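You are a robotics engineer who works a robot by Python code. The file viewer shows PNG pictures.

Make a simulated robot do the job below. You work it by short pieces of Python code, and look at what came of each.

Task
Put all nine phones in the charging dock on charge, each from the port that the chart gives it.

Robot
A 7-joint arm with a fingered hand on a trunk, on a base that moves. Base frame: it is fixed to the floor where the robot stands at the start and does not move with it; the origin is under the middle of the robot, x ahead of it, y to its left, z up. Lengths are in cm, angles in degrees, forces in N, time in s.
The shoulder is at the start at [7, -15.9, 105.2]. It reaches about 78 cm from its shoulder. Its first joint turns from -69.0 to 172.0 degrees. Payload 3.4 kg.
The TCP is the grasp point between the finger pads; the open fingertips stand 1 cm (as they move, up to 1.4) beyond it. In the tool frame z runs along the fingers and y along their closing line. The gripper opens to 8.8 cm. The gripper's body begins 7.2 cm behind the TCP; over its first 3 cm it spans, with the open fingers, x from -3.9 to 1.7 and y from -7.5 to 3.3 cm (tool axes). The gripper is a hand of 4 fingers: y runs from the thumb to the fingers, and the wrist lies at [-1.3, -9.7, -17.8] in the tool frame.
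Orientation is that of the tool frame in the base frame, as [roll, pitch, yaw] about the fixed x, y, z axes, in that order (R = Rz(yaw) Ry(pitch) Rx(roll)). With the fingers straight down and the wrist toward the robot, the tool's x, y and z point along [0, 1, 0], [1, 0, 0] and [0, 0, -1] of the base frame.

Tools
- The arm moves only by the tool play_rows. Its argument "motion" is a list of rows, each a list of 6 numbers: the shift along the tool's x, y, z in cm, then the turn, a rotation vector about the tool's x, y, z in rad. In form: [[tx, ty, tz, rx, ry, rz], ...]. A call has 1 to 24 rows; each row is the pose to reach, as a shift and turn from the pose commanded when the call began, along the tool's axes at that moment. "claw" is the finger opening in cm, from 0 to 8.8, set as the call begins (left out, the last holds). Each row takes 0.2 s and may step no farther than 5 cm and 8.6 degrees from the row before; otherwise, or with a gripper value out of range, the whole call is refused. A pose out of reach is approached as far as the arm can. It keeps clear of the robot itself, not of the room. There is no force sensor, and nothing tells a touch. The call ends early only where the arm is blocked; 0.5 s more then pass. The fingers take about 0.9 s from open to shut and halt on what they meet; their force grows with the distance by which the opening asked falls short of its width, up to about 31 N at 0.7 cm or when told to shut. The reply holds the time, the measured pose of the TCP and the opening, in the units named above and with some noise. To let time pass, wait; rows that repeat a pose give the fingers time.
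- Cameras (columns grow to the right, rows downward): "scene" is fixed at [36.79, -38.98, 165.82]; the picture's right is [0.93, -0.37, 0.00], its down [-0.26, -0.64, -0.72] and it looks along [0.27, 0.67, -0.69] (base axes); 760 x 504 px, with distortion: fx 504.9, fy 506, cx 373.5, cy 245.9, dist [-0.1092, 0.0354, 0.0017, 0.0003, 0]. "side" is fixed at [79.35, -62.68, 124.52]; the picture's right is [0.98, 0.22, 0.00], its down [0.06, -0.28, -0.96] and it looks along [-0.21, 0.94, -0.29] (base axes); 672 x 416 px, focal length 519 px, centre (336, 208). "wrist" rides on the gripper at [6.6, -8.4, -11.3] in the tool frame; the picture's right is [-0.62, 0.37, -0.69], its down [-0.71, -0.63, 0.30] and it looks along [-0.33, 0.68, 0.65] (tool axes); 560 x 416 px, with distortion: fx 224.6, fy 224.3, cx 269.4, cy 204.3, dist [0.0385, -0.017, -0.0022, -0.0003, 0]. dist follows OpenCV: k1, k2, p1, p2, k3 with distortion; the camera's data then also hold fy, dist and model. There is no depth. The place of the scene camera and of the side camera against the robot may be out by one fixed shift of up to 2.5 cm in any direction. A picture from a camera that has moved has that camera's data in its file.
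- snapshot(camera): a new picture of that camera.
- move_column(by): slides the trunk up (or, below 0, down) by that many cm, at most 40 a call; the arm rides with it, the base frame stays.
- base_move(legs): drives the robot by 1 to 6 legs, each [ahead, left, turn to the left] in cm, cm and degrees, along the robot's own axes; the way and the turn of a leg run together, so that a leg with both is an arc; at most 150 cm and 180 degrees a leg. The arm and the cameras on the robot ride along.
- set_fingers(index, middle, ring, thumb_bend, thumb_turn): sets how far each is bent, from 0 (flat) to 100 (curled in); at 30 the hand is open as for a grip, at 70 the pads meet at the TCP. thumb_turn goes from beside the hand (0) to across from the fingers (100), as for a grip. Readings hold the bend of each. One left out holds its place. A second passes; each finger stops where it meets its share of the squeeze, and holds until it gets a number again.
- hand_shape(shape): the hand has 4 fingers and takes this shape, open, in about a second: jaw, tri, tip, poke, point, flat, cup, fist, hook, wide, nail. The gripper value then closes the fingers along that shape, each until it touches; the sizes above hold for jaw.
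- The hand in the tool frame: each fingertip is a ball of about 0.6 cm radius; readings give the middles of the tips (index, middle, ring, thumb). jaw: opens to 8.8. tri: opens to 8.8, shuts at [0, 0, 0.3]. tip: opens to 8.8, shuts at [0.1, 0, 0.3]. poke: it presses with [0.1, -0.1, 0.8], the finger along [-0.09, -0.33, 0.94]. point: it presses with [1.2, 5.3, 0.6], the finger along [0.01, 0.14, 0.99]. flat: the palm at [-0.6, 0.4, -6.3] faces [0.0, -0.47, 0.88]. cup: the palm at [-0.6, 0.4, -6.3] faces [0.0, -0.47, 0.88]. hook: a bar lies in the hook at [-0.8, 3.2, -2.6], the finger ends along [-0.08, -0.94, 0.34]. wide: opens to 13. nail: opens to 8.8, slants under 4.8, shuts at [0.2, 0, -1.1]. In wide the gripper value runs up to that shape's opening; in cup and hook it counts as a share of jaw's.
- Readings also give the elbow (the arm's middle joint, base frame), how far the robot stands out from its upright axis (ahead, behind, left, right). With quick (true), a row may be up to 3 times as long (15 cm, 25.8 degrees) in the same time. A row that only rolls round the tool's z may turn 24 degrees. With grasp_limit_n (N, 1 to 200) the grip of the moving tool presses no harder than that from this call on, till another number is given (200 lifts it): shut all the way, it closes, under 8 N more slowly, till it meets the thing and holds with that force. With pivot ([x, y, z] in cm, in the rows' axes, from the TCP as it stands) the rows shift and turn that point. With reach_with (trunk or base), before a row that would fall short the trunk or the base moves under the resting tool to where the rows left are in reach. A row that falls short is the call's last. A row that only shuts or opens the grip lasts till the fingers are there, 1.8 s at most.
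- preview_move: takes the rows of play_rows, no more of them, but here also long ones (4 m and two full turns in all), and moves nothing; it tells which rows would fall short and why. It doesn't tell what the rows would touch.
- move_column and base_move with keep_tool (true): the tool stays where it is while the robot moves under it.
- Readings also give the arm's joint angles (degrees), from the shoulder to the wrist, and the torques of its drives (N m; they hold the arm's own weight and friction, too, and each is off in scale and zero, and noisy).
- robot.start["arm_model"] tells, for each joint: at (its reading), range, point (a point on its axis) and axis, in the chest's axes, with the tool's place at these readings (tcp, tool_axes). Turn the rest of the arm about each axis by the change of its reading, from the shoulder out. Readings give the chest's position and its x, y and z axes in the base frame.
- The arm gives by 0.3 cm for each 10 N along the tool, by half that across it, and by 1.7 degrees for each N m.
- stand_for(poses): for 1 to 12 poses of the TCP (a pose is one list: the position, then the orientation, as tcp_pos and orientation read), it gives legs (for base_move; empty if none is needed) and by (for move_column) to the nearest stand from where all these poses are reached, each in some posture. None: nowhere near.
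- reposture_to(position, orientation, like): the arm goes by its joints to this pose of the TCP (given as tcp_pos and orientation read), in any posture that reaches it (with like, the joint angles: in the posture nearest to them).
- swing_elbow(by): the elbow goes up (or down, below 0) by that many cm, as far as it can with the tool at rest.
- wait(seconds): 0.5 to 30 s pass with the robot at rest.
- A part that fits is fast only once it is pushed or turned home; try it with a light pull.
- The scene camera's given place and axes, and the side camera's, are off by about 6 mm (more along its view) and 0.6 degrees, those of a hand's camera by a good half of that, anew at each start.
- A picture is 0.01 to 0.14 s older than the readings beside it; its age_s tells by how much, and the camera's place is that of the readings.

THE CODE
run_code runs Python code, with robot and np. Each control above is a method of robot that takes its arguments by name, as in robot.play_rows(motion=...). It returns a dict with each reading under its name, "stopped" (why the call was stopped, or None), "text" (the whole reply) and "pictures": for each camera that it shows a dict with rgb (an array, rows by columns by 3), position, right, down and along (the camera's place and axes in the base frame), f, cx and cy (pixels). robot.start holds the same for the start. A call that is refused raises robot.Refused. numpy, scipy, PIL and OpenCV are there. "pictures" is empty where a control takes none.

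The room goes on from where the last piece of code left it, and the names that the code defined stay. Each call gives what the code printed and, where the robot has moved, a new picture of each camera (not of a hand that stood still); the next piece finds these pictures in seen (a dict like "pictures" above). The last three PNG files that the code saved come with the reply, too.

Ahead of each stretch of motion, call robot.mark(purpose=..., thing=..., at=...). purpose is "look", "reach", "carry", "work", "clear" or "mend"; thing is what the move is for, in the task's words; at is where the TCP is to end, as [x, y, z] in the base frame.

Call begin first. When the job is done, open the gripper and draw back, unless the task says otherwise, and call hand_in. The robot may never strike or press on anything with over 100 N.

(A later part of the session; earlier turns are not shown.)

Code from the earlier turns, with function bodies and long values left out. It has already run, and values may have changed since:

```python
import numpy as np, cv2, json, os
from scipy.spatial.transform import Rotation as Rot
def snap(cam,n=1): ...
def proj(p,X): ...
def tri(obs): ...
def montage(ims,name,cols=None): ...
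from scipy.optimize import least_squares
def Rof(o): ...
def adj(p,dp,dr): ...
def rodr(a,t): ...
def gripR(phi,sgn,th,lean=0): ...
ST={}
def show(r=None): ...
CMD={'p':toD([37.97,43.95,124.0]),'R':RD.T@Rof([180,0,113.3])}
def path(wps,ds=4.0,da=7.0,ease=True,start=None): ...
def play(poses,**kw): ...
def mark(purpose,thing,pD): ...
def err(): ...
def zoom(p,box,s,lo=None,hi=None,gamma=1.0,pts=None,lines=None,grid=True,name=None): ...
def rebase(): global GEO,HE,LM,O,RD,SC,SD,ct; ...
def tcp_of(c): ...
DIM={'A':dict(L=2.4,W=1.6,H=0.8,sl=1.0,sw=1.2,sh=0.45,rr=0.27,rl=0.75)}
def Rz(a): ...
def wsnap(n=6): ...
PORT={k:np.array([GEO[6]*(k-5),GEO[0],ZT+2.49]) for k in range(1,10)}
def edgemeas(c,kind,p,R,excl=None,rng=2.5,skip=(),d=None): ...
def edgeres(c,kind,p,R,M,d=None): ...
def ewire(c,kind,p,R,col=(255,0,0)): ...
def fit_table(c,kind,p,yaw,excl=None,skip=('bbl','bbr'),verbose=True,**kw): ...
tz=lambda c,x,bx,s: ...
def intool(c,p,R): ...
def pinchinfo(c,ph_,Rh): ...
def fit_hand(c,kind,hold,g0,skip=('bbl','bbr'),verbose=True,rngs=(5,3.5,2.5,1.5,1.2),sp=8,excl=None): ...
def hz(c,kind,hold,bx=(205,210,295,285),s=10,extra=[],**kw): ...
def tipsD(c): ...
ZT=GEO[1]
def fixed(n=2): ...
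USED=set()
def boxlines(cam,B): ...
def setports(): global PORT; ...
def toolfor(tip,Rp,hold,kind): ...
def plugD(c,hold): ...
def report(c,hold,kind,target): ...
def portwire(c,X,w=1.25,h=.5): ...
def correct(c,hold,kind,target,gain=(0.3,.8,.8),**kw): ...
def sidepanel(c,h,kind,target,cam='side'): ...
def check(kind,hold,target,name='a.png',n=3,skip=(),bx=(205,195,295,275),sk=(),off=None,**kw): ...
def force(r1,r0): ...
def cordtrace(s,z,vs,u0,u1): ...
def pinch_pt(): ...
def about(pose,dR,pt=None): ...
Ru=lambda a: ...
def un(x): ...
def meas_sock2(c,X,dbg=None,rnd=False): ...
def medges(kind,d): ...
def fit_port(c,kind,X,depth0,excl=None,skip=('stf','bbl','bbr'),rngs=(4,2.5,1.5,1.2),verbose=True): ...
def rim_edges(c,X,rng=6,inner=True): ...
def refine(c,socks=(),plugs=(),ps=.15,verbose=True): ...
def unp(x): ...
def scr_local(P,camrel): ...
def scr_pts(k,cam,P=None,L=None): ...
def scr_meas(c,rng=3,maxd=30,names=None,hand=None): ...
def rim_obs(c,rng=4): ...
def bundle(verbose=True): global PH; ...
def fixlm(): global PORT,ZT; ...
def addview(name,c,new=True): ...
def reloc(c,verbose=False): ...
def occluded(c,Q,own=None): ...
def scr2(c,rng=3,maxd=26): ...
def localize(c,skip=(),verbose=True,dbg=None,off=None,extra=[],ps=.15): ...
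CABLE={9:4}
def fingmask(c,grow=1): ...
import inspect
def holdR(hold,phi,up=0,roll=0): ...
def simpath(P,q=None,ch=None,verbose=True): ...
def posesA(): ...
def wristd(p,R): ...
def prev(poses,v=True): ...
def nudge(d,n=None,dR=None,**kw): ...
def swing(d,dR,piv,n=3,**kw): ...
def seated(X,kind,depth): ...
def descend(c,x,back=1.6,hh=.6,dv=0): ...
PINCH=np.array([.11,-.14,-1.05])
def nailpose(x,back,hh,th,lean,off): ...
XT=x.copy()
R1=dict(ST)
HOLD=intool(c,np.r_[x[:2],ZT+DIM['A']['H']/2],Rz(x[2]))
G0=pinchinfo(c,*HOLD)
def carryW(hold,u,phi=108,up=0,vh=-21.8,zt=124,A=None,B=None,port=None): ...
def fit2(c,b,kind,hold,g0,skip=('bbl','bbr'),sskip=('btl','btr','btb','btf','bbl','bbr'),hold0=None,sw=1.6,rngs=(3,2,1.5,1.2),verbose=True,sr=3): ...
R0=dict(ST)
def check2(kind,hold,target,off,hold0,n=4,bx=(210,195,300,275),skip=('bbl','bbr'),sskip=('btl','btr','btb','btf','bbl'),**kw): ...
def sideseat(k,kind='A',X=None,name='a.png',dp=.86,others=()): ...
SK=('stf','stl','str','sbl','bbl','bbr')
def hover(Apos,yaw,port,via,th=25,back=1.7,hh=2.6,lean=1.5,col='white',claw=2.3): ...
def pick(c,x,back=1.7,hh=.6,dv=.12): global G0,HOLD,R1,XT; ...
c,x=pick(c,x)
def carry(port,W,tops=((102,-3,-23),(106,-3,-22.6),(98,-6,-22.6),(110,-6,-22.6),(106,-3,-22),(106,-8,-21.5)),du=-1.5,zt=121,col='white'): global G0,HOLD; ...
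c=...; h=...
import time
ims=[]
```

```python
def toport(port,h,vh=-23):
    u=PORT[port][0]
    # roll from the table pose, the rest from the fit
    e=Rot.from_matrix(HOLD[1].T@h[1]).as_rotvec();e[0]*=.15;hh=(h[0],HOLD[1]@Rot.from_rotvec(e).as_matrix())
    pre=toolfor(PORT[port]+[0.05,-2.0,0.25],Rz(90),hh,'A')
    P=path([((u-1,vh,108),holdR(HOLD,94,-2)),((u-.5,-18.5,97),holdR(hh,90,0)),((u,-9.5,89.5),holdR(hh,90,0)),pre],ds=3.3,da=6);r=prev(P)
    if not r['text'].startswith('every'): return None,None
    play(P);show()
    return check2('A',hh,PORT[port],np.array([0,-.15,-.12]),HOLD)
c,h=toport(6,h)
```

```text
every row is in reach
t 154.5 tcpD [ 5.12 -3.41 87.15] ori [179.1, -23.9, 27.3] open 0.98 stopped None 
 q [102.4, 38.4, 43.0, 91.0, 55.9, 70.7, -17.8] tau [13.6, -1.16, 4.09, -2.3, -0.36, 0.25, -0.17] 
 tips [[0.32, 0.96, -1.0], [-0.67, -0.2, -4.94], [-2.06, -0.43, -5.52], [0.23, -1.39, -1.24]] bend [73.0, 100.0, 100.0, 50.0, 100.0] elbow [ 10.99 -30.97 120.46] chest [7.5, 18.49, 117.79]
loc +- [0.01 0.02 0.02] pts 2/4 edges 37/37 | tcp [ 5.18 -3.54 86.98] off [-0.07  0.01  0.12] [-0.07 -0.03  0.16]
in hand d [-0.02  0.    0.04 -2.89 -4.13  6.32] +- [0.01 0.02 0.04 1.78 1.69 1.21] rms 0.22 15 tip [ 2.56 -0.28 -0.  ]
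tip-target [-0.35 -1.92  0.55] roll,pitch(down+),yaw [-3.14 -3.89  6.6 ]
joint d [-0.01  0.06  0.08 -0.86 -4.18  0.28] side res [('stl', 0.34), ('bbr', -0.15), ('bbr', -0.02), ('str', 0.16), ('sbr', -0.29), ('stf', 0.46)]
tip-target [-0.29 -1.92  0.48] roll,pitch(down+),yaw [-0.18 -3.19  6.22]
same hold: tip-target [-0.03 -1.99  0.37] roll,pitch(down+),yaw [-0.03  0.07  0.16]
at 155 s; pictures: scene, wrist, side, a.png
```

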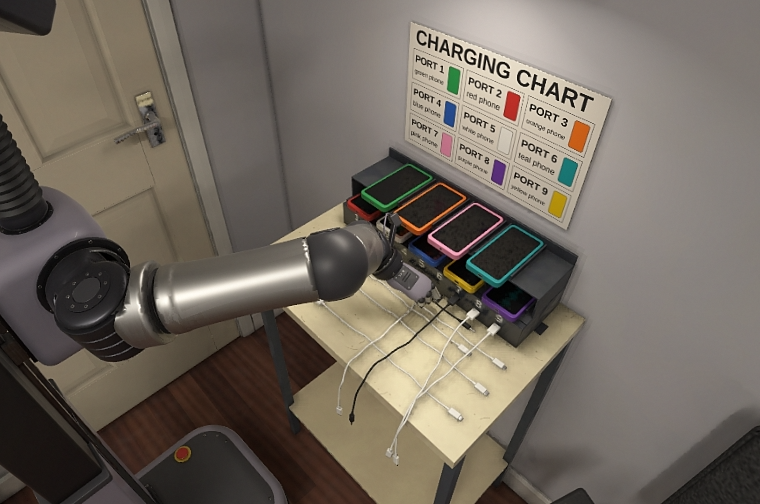

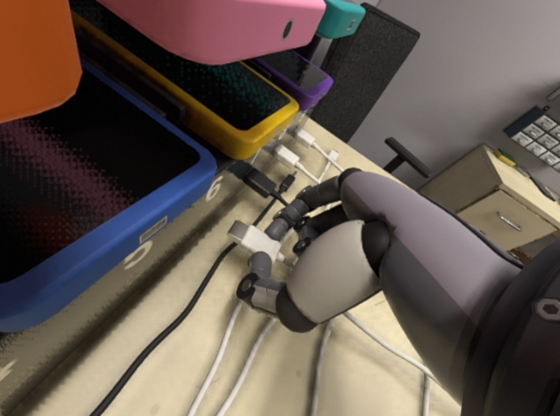

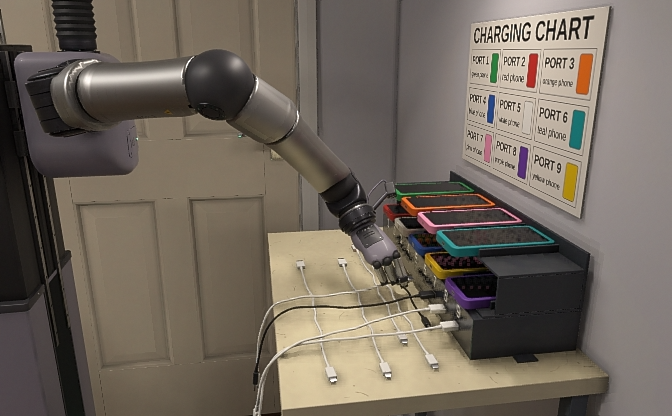

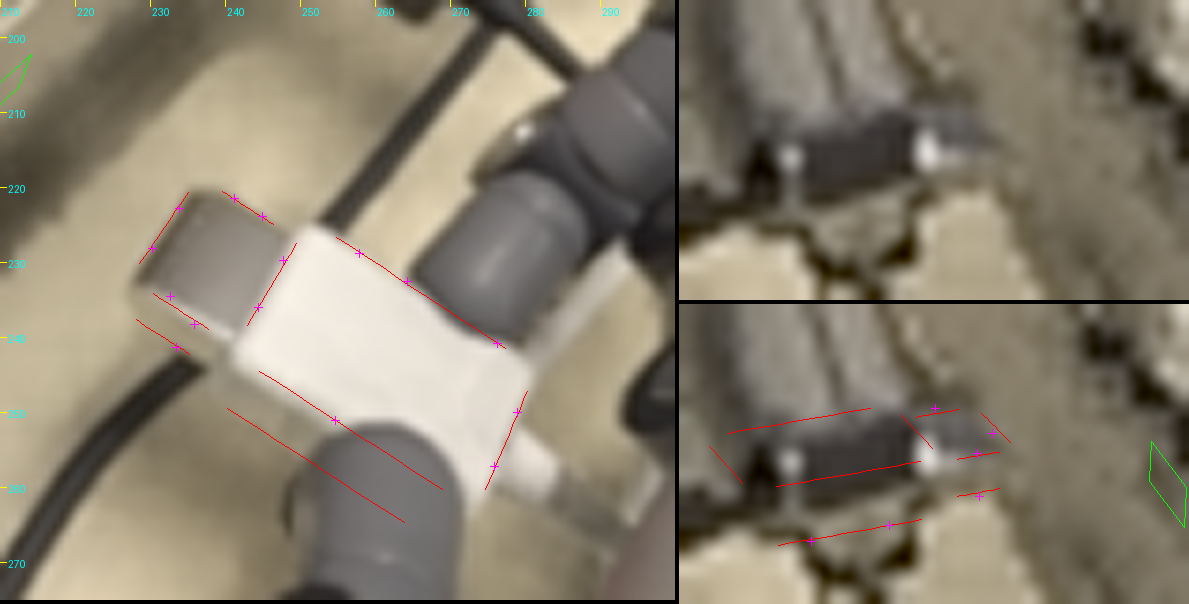

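```python
def closein(port,c,h,gain=(.5,.4,1.1),gap=.3):
    global R0
    mark('work','USB-A plug into port %d'%port,toolfor(PORT[port]+[0,.9,0],Rz(90),h,'A')[0])
    g=correct(c,h,'A',PORT[port]+[0,-gap,0],gain=gain);print(g[0]-CMD['p'])
    play(path([g],ds=.8,da=3));show();R0=dict(ST)
    return check2('A',h,PORT[port],c['off'],HOLD)
c,h=closein(6,c,h)
```

```text
[ 0.01  1.56 -0.43]
t 155.8 tcpD [ 5.15 -2.07 86.67] ori [179.3, -22.4, 20.4] open 0.98 stopped None 
 q [99.0, 33.6, 45.4, 81.6, 62.8, 73.0, -18.9] tau [14.04, -0.97, 3.83, -2.53, -0.42, 0.17, -0.17] 
 tips [[0.32, 0.96, -1.0], [-0.67, -0.2, -4.94], [-2.06, -0.43, -5.52], [0.19, -1.26, -1.19]] bend [73.0, 100.0, 100.0, 50.0, 100.0] elbow [  8.73 -29.69 119.66] chest [7.5, 18.5, 117.79]
loc +- [0.02 0.03 0.15] pts 0/0 edges 5/5 | tcp [ 5.13 -2.13 86.48] off [-0.13 -0.14  0.05] [-0.24  0.14  0.36]
in hand d [-0.03 -0.01  0.01  3.87  0.12  0.42] +- [0.01 0.02 0.03 1.42 1.79 1.44] rms 0.42 14 tip [ 2.55 -0.26  0.03]
tip-target [-0.09 -0.44 -0.04] roll,pitch(down+),yaw [ 3.92 -1.64 -0.02]
joint d [-0.02  0.    0.02  2.41 -3.31  0.25] side res [('stl', -0.07), ('bbr', -0.23), ('bbr', 0.2), ('str', 0.28), ('sbr', -0.07), ('stf', 0.72)]
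tip-target [-0.06 -0.45 -0.08] roll,pitch(down+),yaw [ 3.34 -0.88 -0.56]
same hold: tip-target [-0.06 -0.45 -0.08] roll,pitch(down+),yaw [ 0.06 -1.74 -0.44]
at 156 s; pictures: scene, wrist, side, a.png
```

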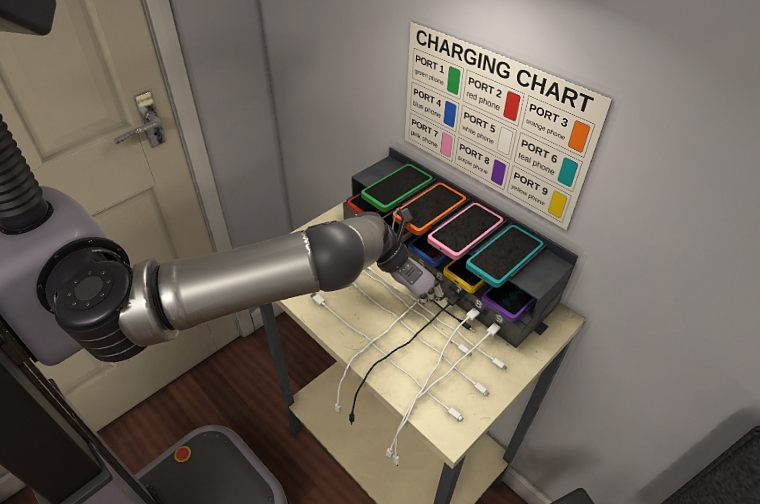

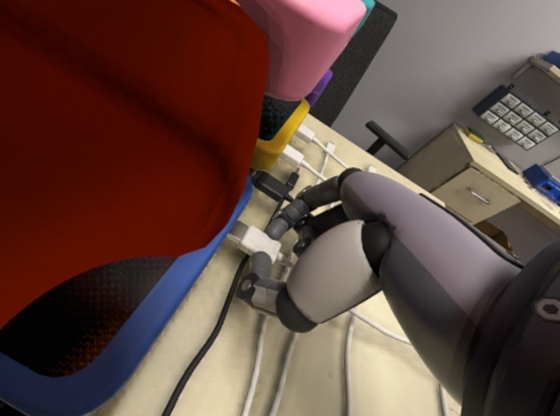

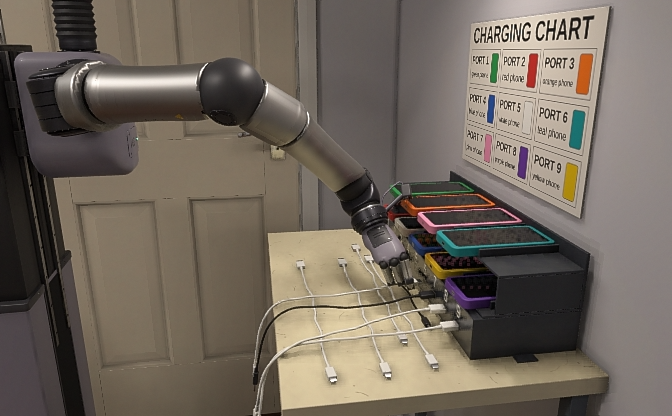

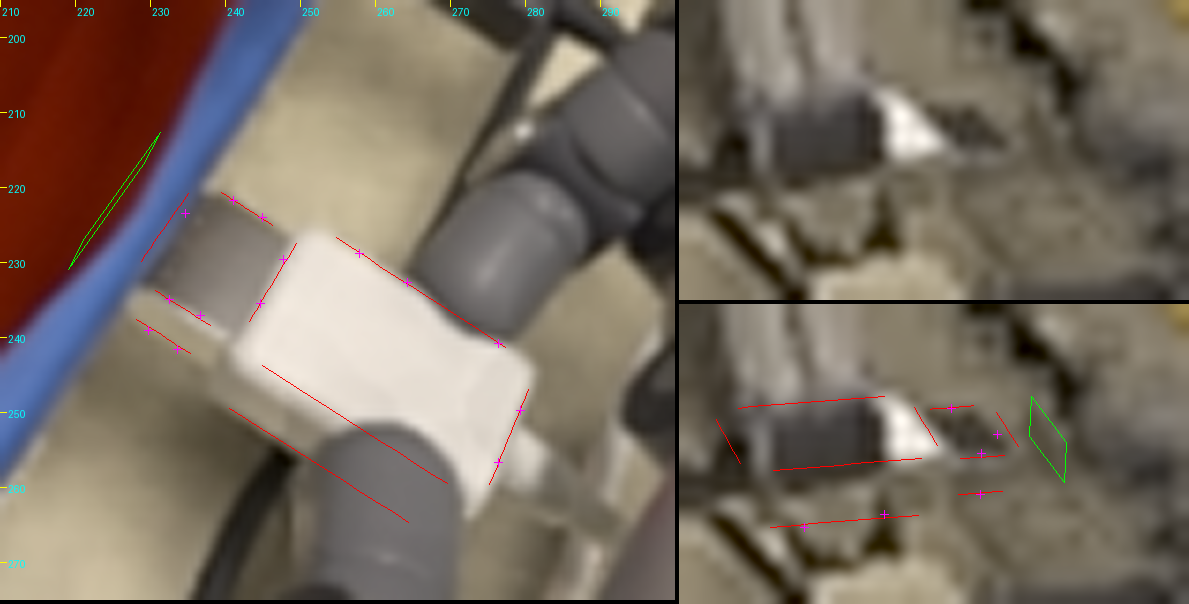

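```python
def portpose(X,x,kind='A'):
    R=Rz(90)@Rof(x[3:]);return X+[x[1],0,x[2]]-R[:,0]*(DIM[kind]['sl']-x[0]),R
# seated plugs as measured from a well-fixed view (t=126 and t=136)
PL={7:('A',)+portpose(PORT[7],[.82,-.04,-.01,3.0,.18,-1.5]),8:('A',)+portpose(PORT[8],[.825,-.04,-.01,-.9,1.,-2.3]),9:('A',)+portpose(PORT[9],[.85,-.03,-.01,-2.3,-.6,-.8])}
def locplug(c,keys=None,ps=.1,verbose=True,skip=('stf','stl','str','sbl','sbr','bbl','bbr','btf')):
    lite={k:v for k,v in c.items() if k in('position','right','down','along','f','fy','cx','cy','dist')};x=np.zeros(6);ex=fingmask(c);E=c['E'];ob=c['obs']
    X=np.array([LM[o[0]] for o in ob]).reshape(-1,3);uv=np.array([o[1] for o in ob]).reshape(-1,2);sg=np.array([max(o[2],.012*224/np.linalg.norm(LM[o[0]]-c['position'])) for o in ob]).reshape(-1,1)
    EX,Eu,En,Es=[np.array([e[i] for e in E]) for i in range(4)];c2=c
    keys=[k for k in(keys or PL) if (PL[k][1]-c['position'])@c['along']>5]
    for rg in(3,2,1.3):
        Ms={k:edgemeas(c2,*PL[k],ex,rg,skip) for k in keys}
        def f(x):
            q=adj(lite,x[:3],x[3:]);r=[x[:3]/ps,x[3:]/.07]
            if len(X): r.append(((proj(q,X)-uv)/sg).ravel())
            if len(E): r.append(((proj(q,EX)-Eu)*En).sum(1)/Es)
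            r+=[edgeres(q,*PL[k],Ms[k])*.7 for k in keys if Ms[k]]
            return np.concatenate(r)
        s=least_squares(f,x,loss='soft_l1');x=s.x;c2=adj(c,x[:3],x[3:])
    c2['tcp']=tcp_of(c2);c2['off']=c2['tcp'][0]-c2['cmd'][0];c2['PM']=[m[2] for k in keys for m in Ms[k]];c2['keys']=keys
    if verbose: print('with plugs',len(c2['PM']),'shift',x[:3],'+-',np.sqrt(np.diag(np.linalg.inv(s.jac.T@s.jac)))[:3],'off',c2['off'])
    return c2
c2=locplug(c);report(c2,h,'A',PORT[6]);h2=fit2(c2,c['side'],'A',h,G0,hold0=HOLD,sskip=('btl','btr','btb','btf','bbl','stf'),skip=('bbl','bbr','stf'));report(c2,h2,'A',PORT[6])
zoom(c2,(235,115,330,215),8,gamma=.7,lines=sum([ewire(c2,*PL[k]) for k in PL],[]),pts=c2['PM'],name='b.png')
```

```text
with plugs 20 shift [ 0.01 -0.    0.02] +- [0.01 0.01 0.03] off [-0.13 -0.15  0.07]
tip-target [-0.06 -0.46 -0.07] roll,pitch(down+),yaw [ 3.36 -0.87 -0.56]
joint d [-0.02 -0.02  0.04 -0.39 -3.56  0.02] side res [('stl', -0.05), ('bbr', -0.41), ('bbr', 0.99), ('str', 0.01), ('sbr', -0.26)]
tip-target [-0.06 -0.46 -0.07] roll,pitch(down+),yaw [ 0.55 -1.12 -0.71]
at 156 s; pictures: b.png
```

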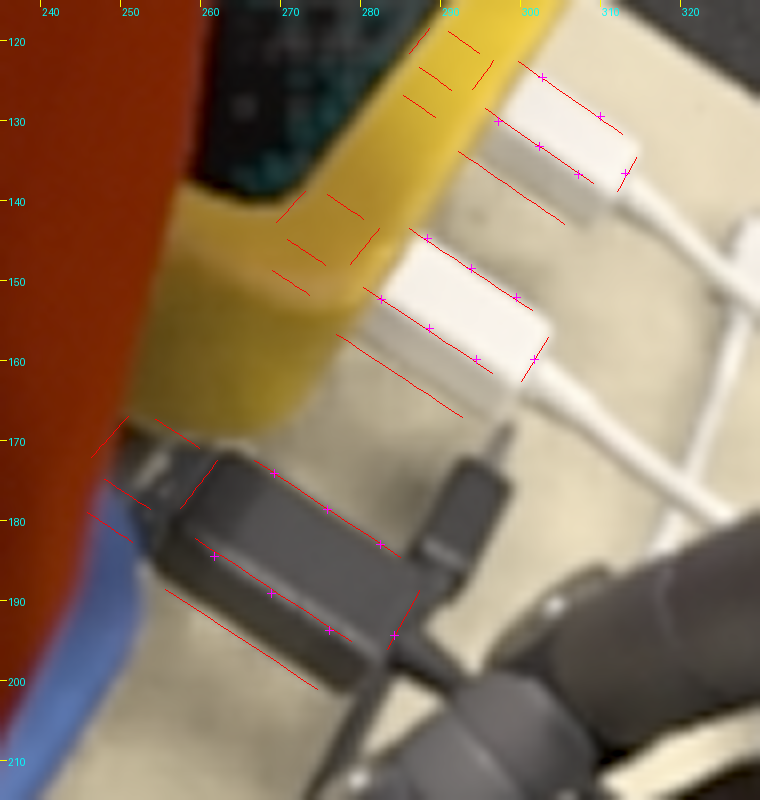

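```python
def enter(port,c,h,d=None,past=.52):
    e,_=report(c,h,'A',PORT[port]+[-.02,0,0]);d=-e if d is None else np.array(d);p0=CMD['p'].copy();g=-e[1]
    play([(p0+[d[0],g*.45,d[2]],CMD['R']),(p0+[d[0],g+.06,d[2]],CMD['R']),(p0+[d[0]-.04,g+.3,d[2]-.04],CMD['R']),(p0+[d[0]-.09,g+past,d[2]-.1],CMD['R'])]);show();print('F',force(ST,R0),'adv',ST['p']-R0['p'],'gap was',g)
    a,b=fixed(8);X=PORT[port];uv=proj(b,X)[0];bx=(uv[0]-24,uv[1]-10,uv[0]+10,uv[1]+12)
    c1=wsnap(3)
    montage([zoom(b,bx,15,gamma=.7),zoom(b,bx,15,gamma=.7,lines=ewire(b,'A',*seated(X,'A',.2))+[portwire(b,X,1.25,.5)]),zoom(c['side'],bx,15,gamma=.7),hz(c1,'A',h,(222,212,290,256),7.5,gamma=.8)],'a.png',2)
    return c1
h=h2;c=c2;c1=enter(6,c,h)
```

```text
tip-target [-0.04 -0.46 -0.07] roll,pitch(down+),yaw [ 0.55 -1.12 -0.71]
t 157.2 tcpD [ 5.15 -1.25 86.64] ori [179.3, -22.4, 20.4] open 1.02 stopped None 
 q [98.1, 32.4, 45.8, 78.8, 63.6, 72.3, -20.4] tau [15.53, -1.44, 4.48, -3.2, -0.87, -0.21, -0.07] 
 tips [[0.32, 0.96, -1.0], [-0.67, -0.2, -4.94], [-2.06, -0.43, -5.52], [0.19, -1.26, -1.19]] bend [73.0, 100.0, 100.0, 50.0, 100.0] elbow [  8.2  -29.03 119.39] chest [7.36, 18.43, 117.73]
F [-0.4   3.15  0.62] adv [ 0.    0.83 -0.03] gap was 0.4603709395733837
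at 157 s; pictures: scene, wrist, side, a.png
```

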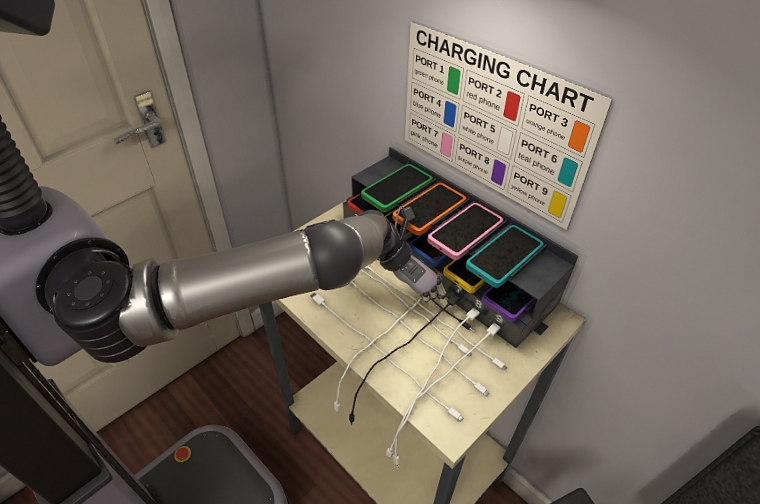

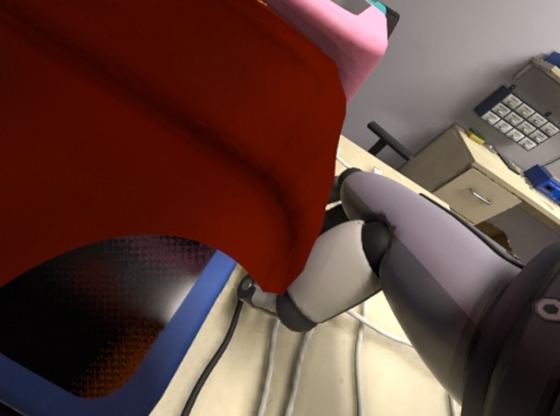

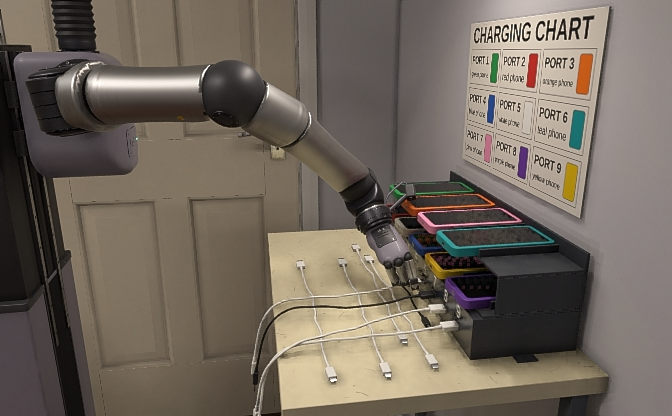

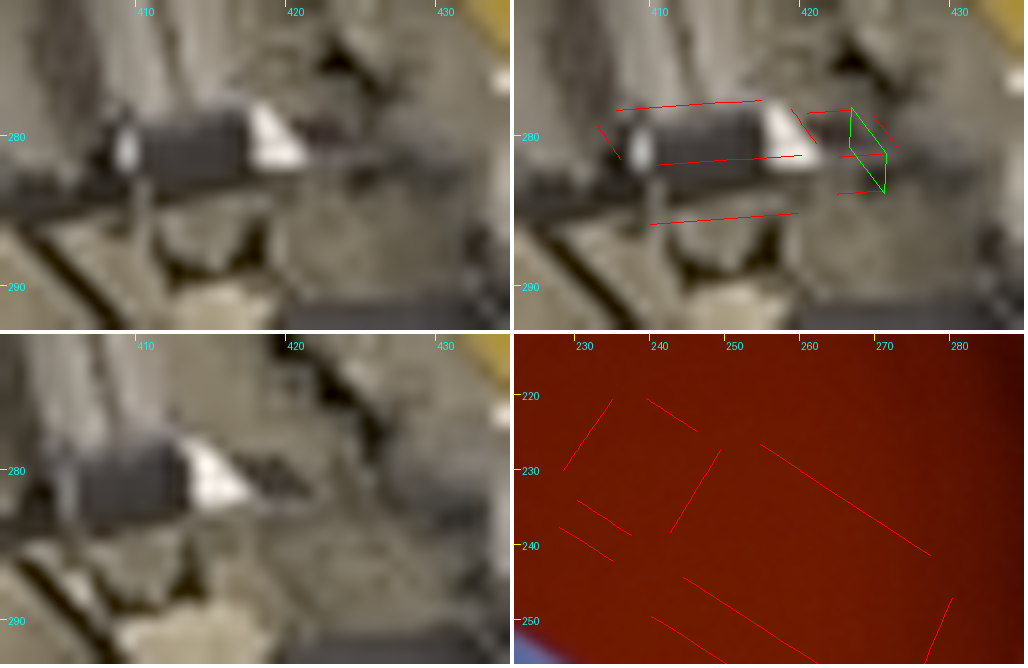

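```python
def press(port,dv=1.25,N=22):
    play([(CMD['p'],CMD['R'])],claw=0,grasp_limit_n=N)
    piv=CMD['p']+CMD['R']@PINCH
    swing([-.26*dv,dv,-.19*dv],Rz(-3)@rodr([0,1,0],np.radians(1.)),piv,n=4);show();print('F',force(ST,R0),'adv',ST['p']-R0['p'])
    return sideseat(port)
b=press(6)
```

```text
t 159.1 tcpD [ 5.05 -0.65 86.48] ori [-179.7, -22.7, 16.6] open 0.94 stopped None 
 q [95.9, 29.6, 47.2, 72.7, 66.7, 72.9, -20.9] tau [19.88, -3.44, 6.86, -5.27, -2.22, -2.17, 0.07] 
 tips [[0.18, 0.95, -1.03], [-0.67, -0.2, -4.94], [-2.06, -0.43, -5.52], [-0.04, -1.24, -1.34]] bend [73.0, 100.0, 100.0, 50.0, 100.0] elbow [  6.85 -28.54 118.4 ] chest [7.08, 18.39, 117.73]
F [-2.69 15.76  0.24] adv [-0.09  1.42 -0.19]
at 159 s; pictures: scene, wrist, side, a.png
```

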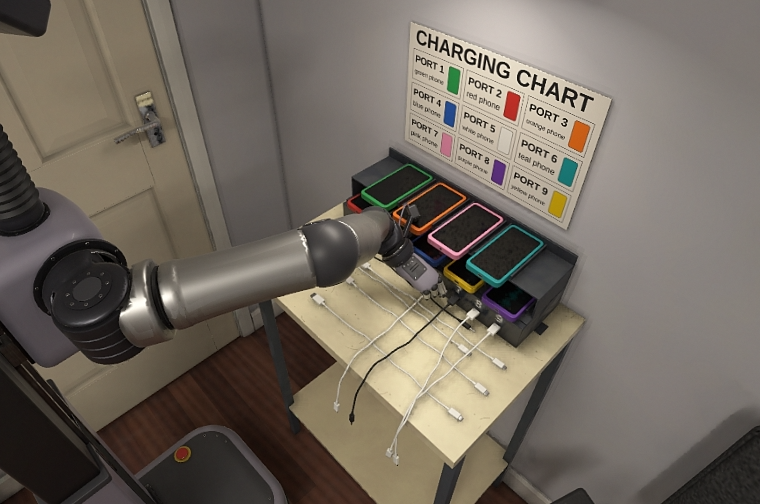

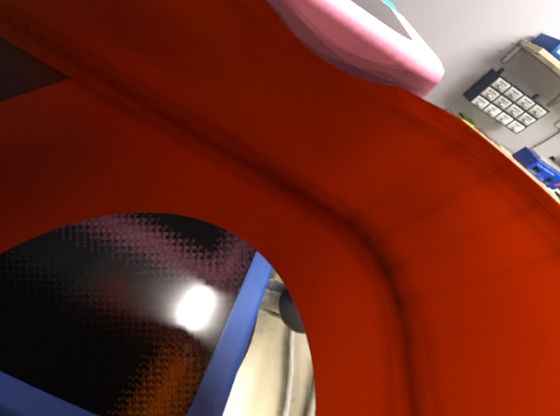

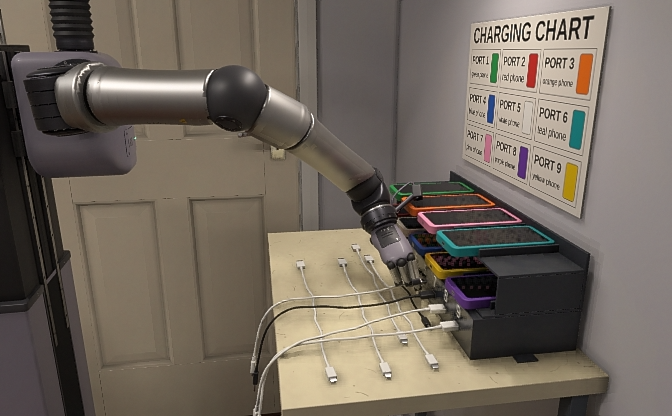

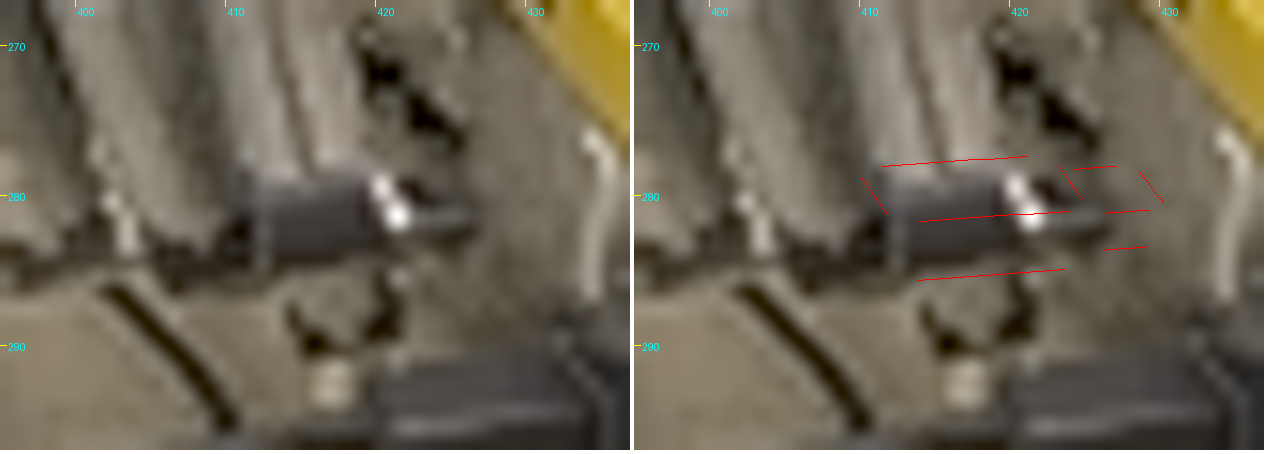

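```python
pA=ST['p'].copy()
nudge([0,-.05,.36],n=3);show();print('F',force(ST,R0),'adv',ST['p']-pA)
b1=b;b=sideseat(6)
```

```text
t 159.9 tcpD [ 4.89 -0.43 86.57] ori [-179.7, -22.6, 16.6] open 0.93 stopped None 
 q [96.3, 29.8, 47.2, 73.1, 66.8, 73.1, -20.8] tau [20.96, -2.73, 6.97, -4.25, -1.97, -1.74, -0.02] 
 tips [[0.18, 0.95, -1.03], [-0.67, -0.2, -4.94], [-2.06, -0.43, -5.52], [0.09, -1.23, -1.25]] bend [73.0, 100.0, 100.0, 50.0, 100.0] elbow [  6.82 -28.77 118.75] chest [7.32, 18.43, 117.72]
F [-3.59 11.49  3.87] adv [-0.16  0.21  0.09]
at 160 s; pictures: scene, wrist, side, a.png
```

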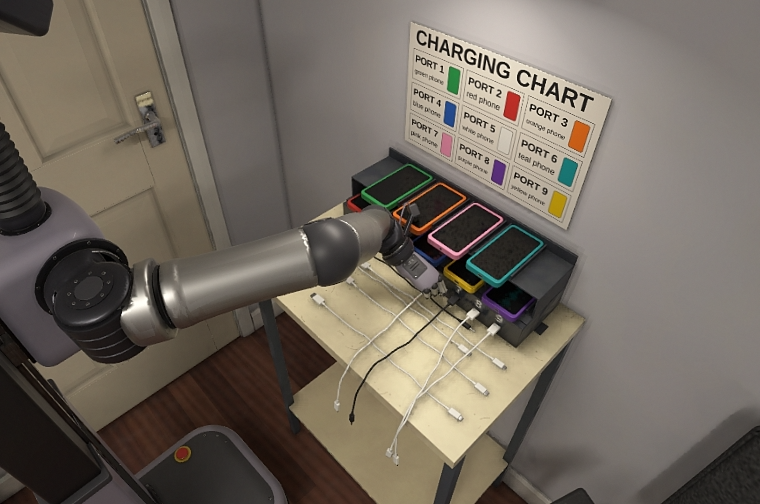

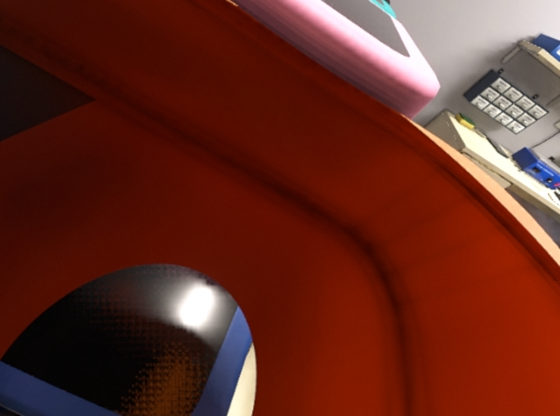

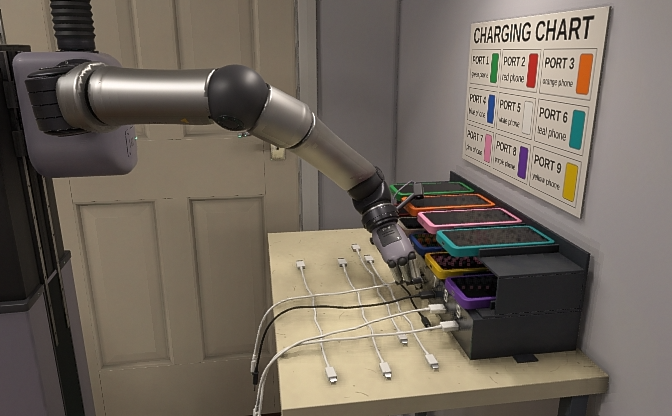

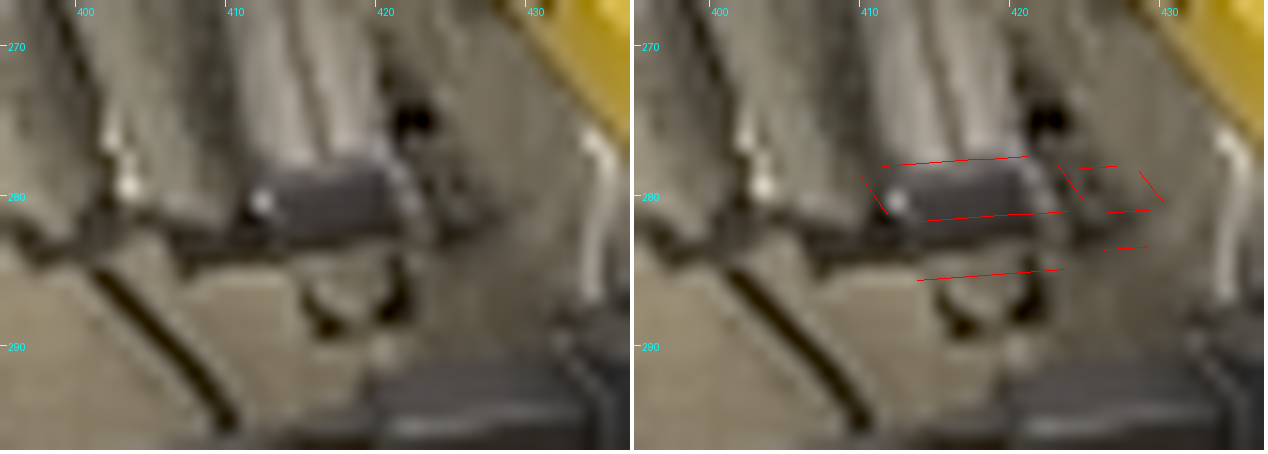

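```python
pA=ST['p'].copy()
nudge([-.08,.5,-.03],n=2);show();print('F',force(ST,R0),'adv',ST['p']-pA)
b1=b;b=sideseat(6)
```

```text
t 160.9 tcpD [ 4.88 -0.09 86.63] ori [-179.8, -22.5, 16.6] open 0.92 stopped None 
 q [95.9, 29.2, 47.4, 71.6, 67.3, 72.9, -21.8] tau [21.12, -3.6, 7.25, -5.41, -2.28, -2.12, 0.09] 
 tips [[0.18, 0.95, -1.03], [-0.67, -0.2, -4.94], [-2.06, -0.43, -5.52], [0.09, -1.23, -1.25]] bend [73.0, 100.0, 100.0, 50.0, 100.0] elbow [  6.65 -28.27 118.54] chest [7.18, 18.43, 117.79]
F [-3.2  15.18  2.68] adv [-0.02  0.34  0.06]
at 161 s; pictures: scene, wrist, side, a.png
```

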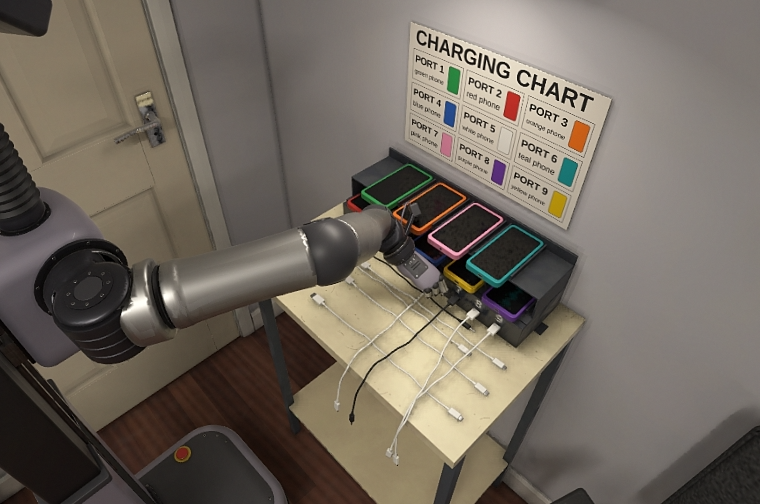

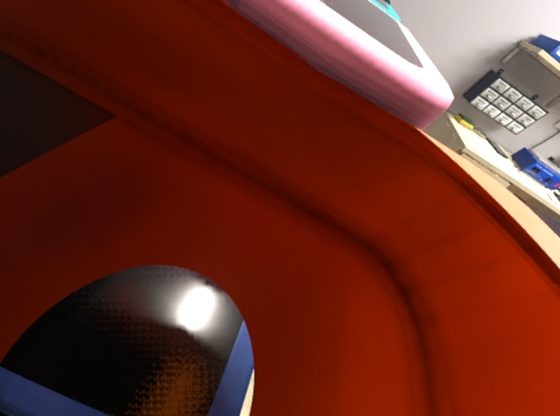

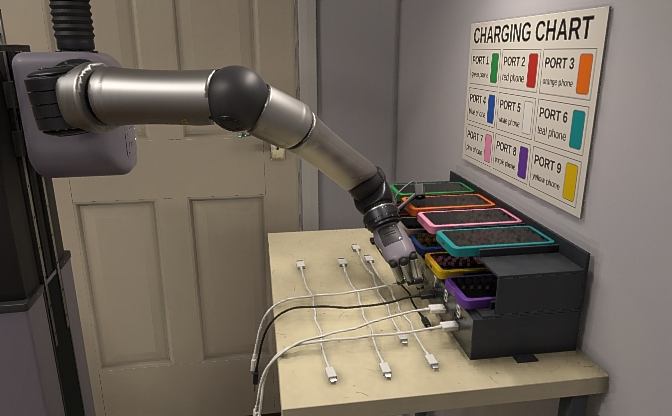

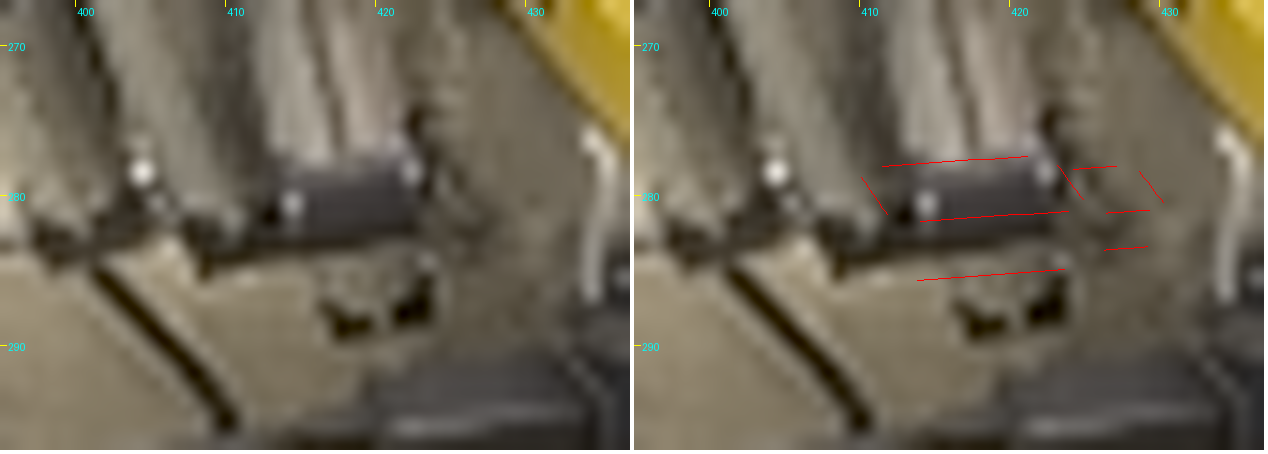

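```python
def finish(port,extra=.2,back=1.45,du=.33,dz=0.,yaw=3):
    global c
    pA=ST['p'].copy()
    if extra: nudge([-.03,extra,0]);print('F',force(ST,R0),'adv',ST['p']-pA)
    piv=CMD['p']+CMD['R']@PINCH
    swing([du,-back,dz],Rz(yaw),piv,n=4);print('pull F',force(ST,R0),'adv',ST['p']-pA,ST['fingertips'])
    p0,R0_=CMD['p'].copy(),CMD['R'].copy()
    mark('clear','USB-A plug in port %d'%port,p0+[0,-2.6,1.8])
    play([(p0+[0,.05,0],R0_)],claw=2.3,grasp_limit_n=14)
    play([(p0+[0,-.4,.4],R0_),(p0+[0,-1.5,1.2],R0_),(p0+[0,-3.,1.8],R0_)]);show()
    c=localize(wsnap(6),off=np.array([0,-.1,-.15]));L=[];pts=[]
    for k in range(port,min(port+3,10)):
        x_,p_=fit_port(c,'A',PORT[k],.8,fingmask(c),skip=SK);L+=ewire(c,'A',*p_);pts+=[m[2] for m in c['M']]
        if k==port: PL[k]=('A',)+p_
    uv=proj(c,PORT[port])[0];zoom(c,(uv[0]-25,uv[1]-70,uv[0]+95,uv[1]+45),5,gamma=.7,lines=L,pts=pts,name='b.png');sideseat(port)
    USED.add(port)
finish(6);CABLE[6]=2
```

```text
F [-4.32 16.    2.28] adv [ 0.01  0.04 -0.01]
pull F [-0.2  -3.26  1.69] adv [ 0.13 -0.41 -0.11] [[0.18, 1.0, -0.98], [-0.67, -0.2, -4.94], [-2.06, -0.43, -5.52], [0.57, -1.17, -1.18]]
t 165.1 tcpD [ 4.96 -3.49 88.42] ori [-179.8, -22.5, 19.8] open 2.35 stopped None 
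 q [103.0, 36.4, 44.9, 88.1, 63.3, 75.0, -17.4] tau [14.49, -0.53, 3.88, -1.83, -0.29, 0.36, -0.15] 
 tips [[0.14, 1.78, -0.99], [-0.73, -0.3, -3.98], [-2.14, -0.62, -4.64], [0.18, -1.78, -1.11]] bend [70.0, 93.0, 95.0, 50.0, 100.0] elbow [  9.87 -30.34 121.33] chest [7.42, 18.6, 117.67]
loc +- [0.02 0.01 0.01] pts 0/1 edges 33/33 | tcp [ 4.9  -3.61 88.32] off [-0.19 -0.05  0.03] [-0.1   0.12 -0.  ]
depth,du,dz,roll,pitch,yaw [ 0.81 -0.04  0.01 -0.68 -1.83 -3.87] +- [0.04 0.03 0.03 1.19 4.57 2.66] rms 0.27 10
depth,du,dz,roll,pitch,yaw [ 0.84 -0.04 -0.01  1.17 -1.28 -0.35] +- [0.02 0.04 0.03 0.97 2.83 2.56] rms 0.12 10
depth,du,dz,roll,pitch,yaw [ 0.81 -0.01 -0.01 -1.05 -0.45  0.29] +- [0.04 0.04 0.03 0.94 2.78 3.59] rms 0.14 8
at 165 s; pictures: scene, wrist, side, b.png, a.png
```

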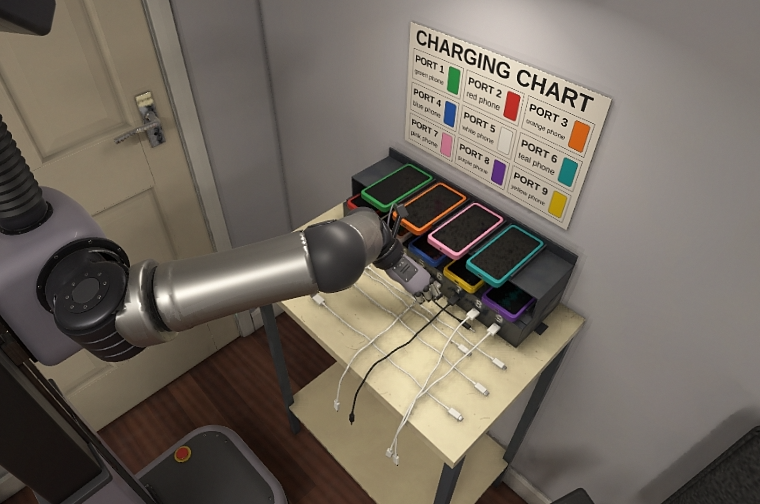

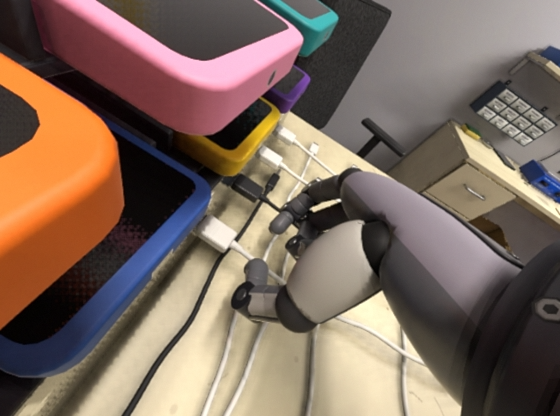

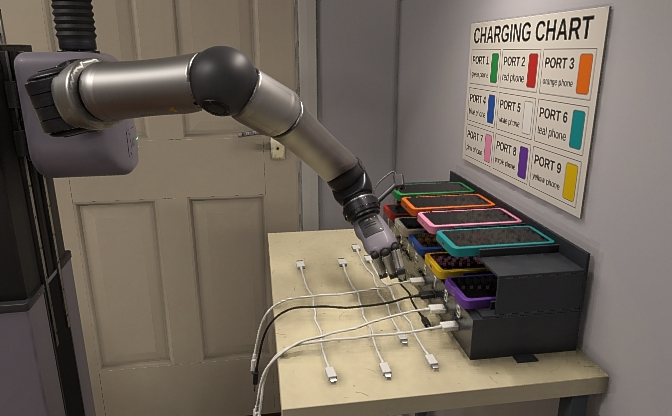

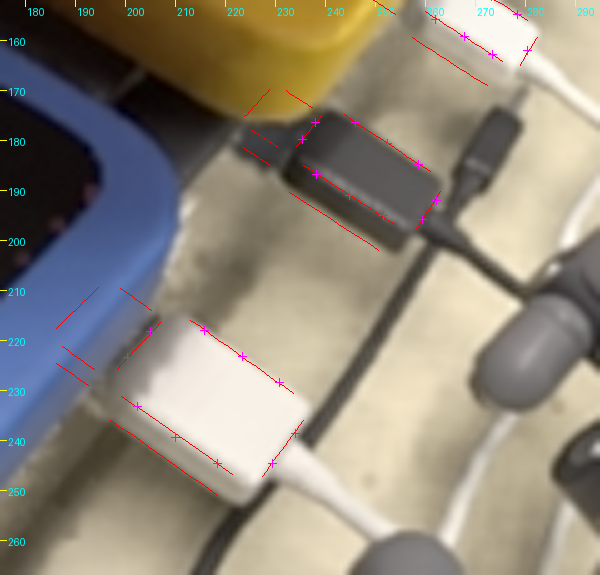

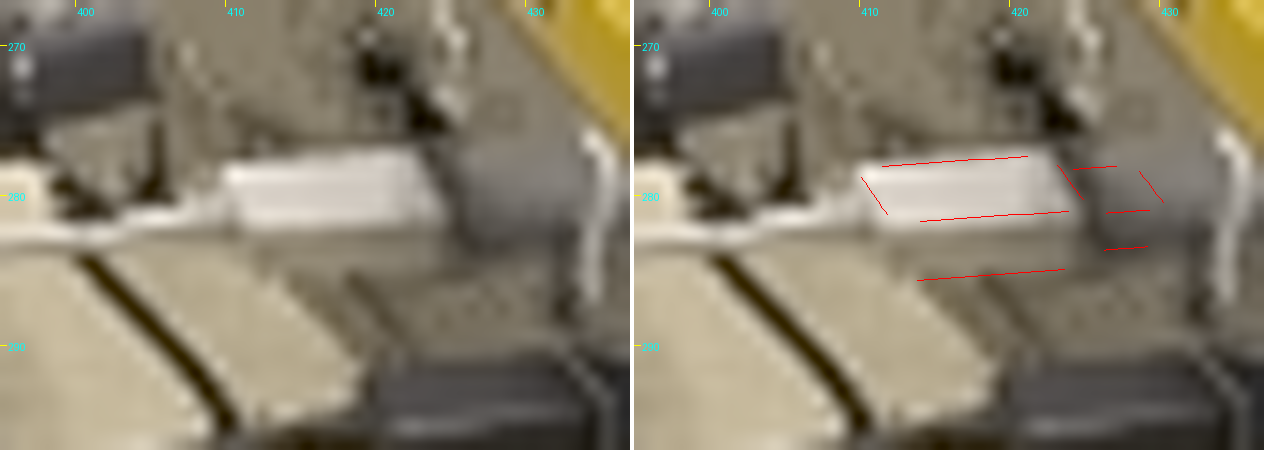

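```python
R9=gripR(115,1,21,1.5);it=np.array([.15,2.75,-.8])
tg=np.array([-20.7,-.9,ZT+2.9]);hov=(tg-R9@it-np.array([-.15,-.15,0]),R9)
P=path([((2,-6.5,92),gripR(95,1,22)),((-12,-7,93),gripR(108,1,21)),(hov[0]+[1,-1.2,2],R9),hov],ds=4,da=7);r=prev(P)
if r['text'].startswith('every'):
    mark('reach','USB-A plug of a black cable, for port 5',hov[0]-[0,0,2.2])
    play(P,claw=4.2);show();c=localize(wsnap(4),off=np.array([-.15,-.2,.05]));x=fit_table(c,'A',(-22.2,-2.1),180,fingmask(c),rngs=(7,5,3.5,2.5,1.5,1.2));print(tipsD(c))
    uv=proj(c,np.r_[x[:2],ZT])[0];tz(c,x,(uv[0]-55,uv[1]-75,uv[0]+75,uv[1]+40),6).save('a.png')
```

```text
every row is in reach
t 167.5 tcpD [-23.21  -1.92  87.15] ori [178.6, -20.7, 47.1] open 4.05 stopped None 
 q [93.2, 0.4, 54.4, 69.1, 65.0, 76.5, -26.4] tau [14.62, -0.28, 3.44, -2.5, -0.48, 0.15, -0.12] 
 tips [[0.16, 2.52, -1.03], [-0.73, -0.3, -3.98], [-2.14, -0.62, -4.64], [-0.01, -2.65, -1.11]] bend [59.0, 93.0, 95.0, 38.0, 100.0] elbow [ -7.54 -26.42 117.61] chest [7.5, 18.71, 117.72]
loc +- [0.02 0.02 0.01] pts 2/2 edges 14/14 | tcp [-23.13  -2.    87.01] off [-0.05 -0.23  0.08] [-0.09  0.08  0.01]
plug on table [-22.27  -2.14 178.59] +- [0.02 0.01 0.66] rms 0.51 15
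[[-20.78  -1.14   3.19]
 [-25.38  -3.49   3.08]]
at 167 s; pictures: scene, wrist, side, a.png
```

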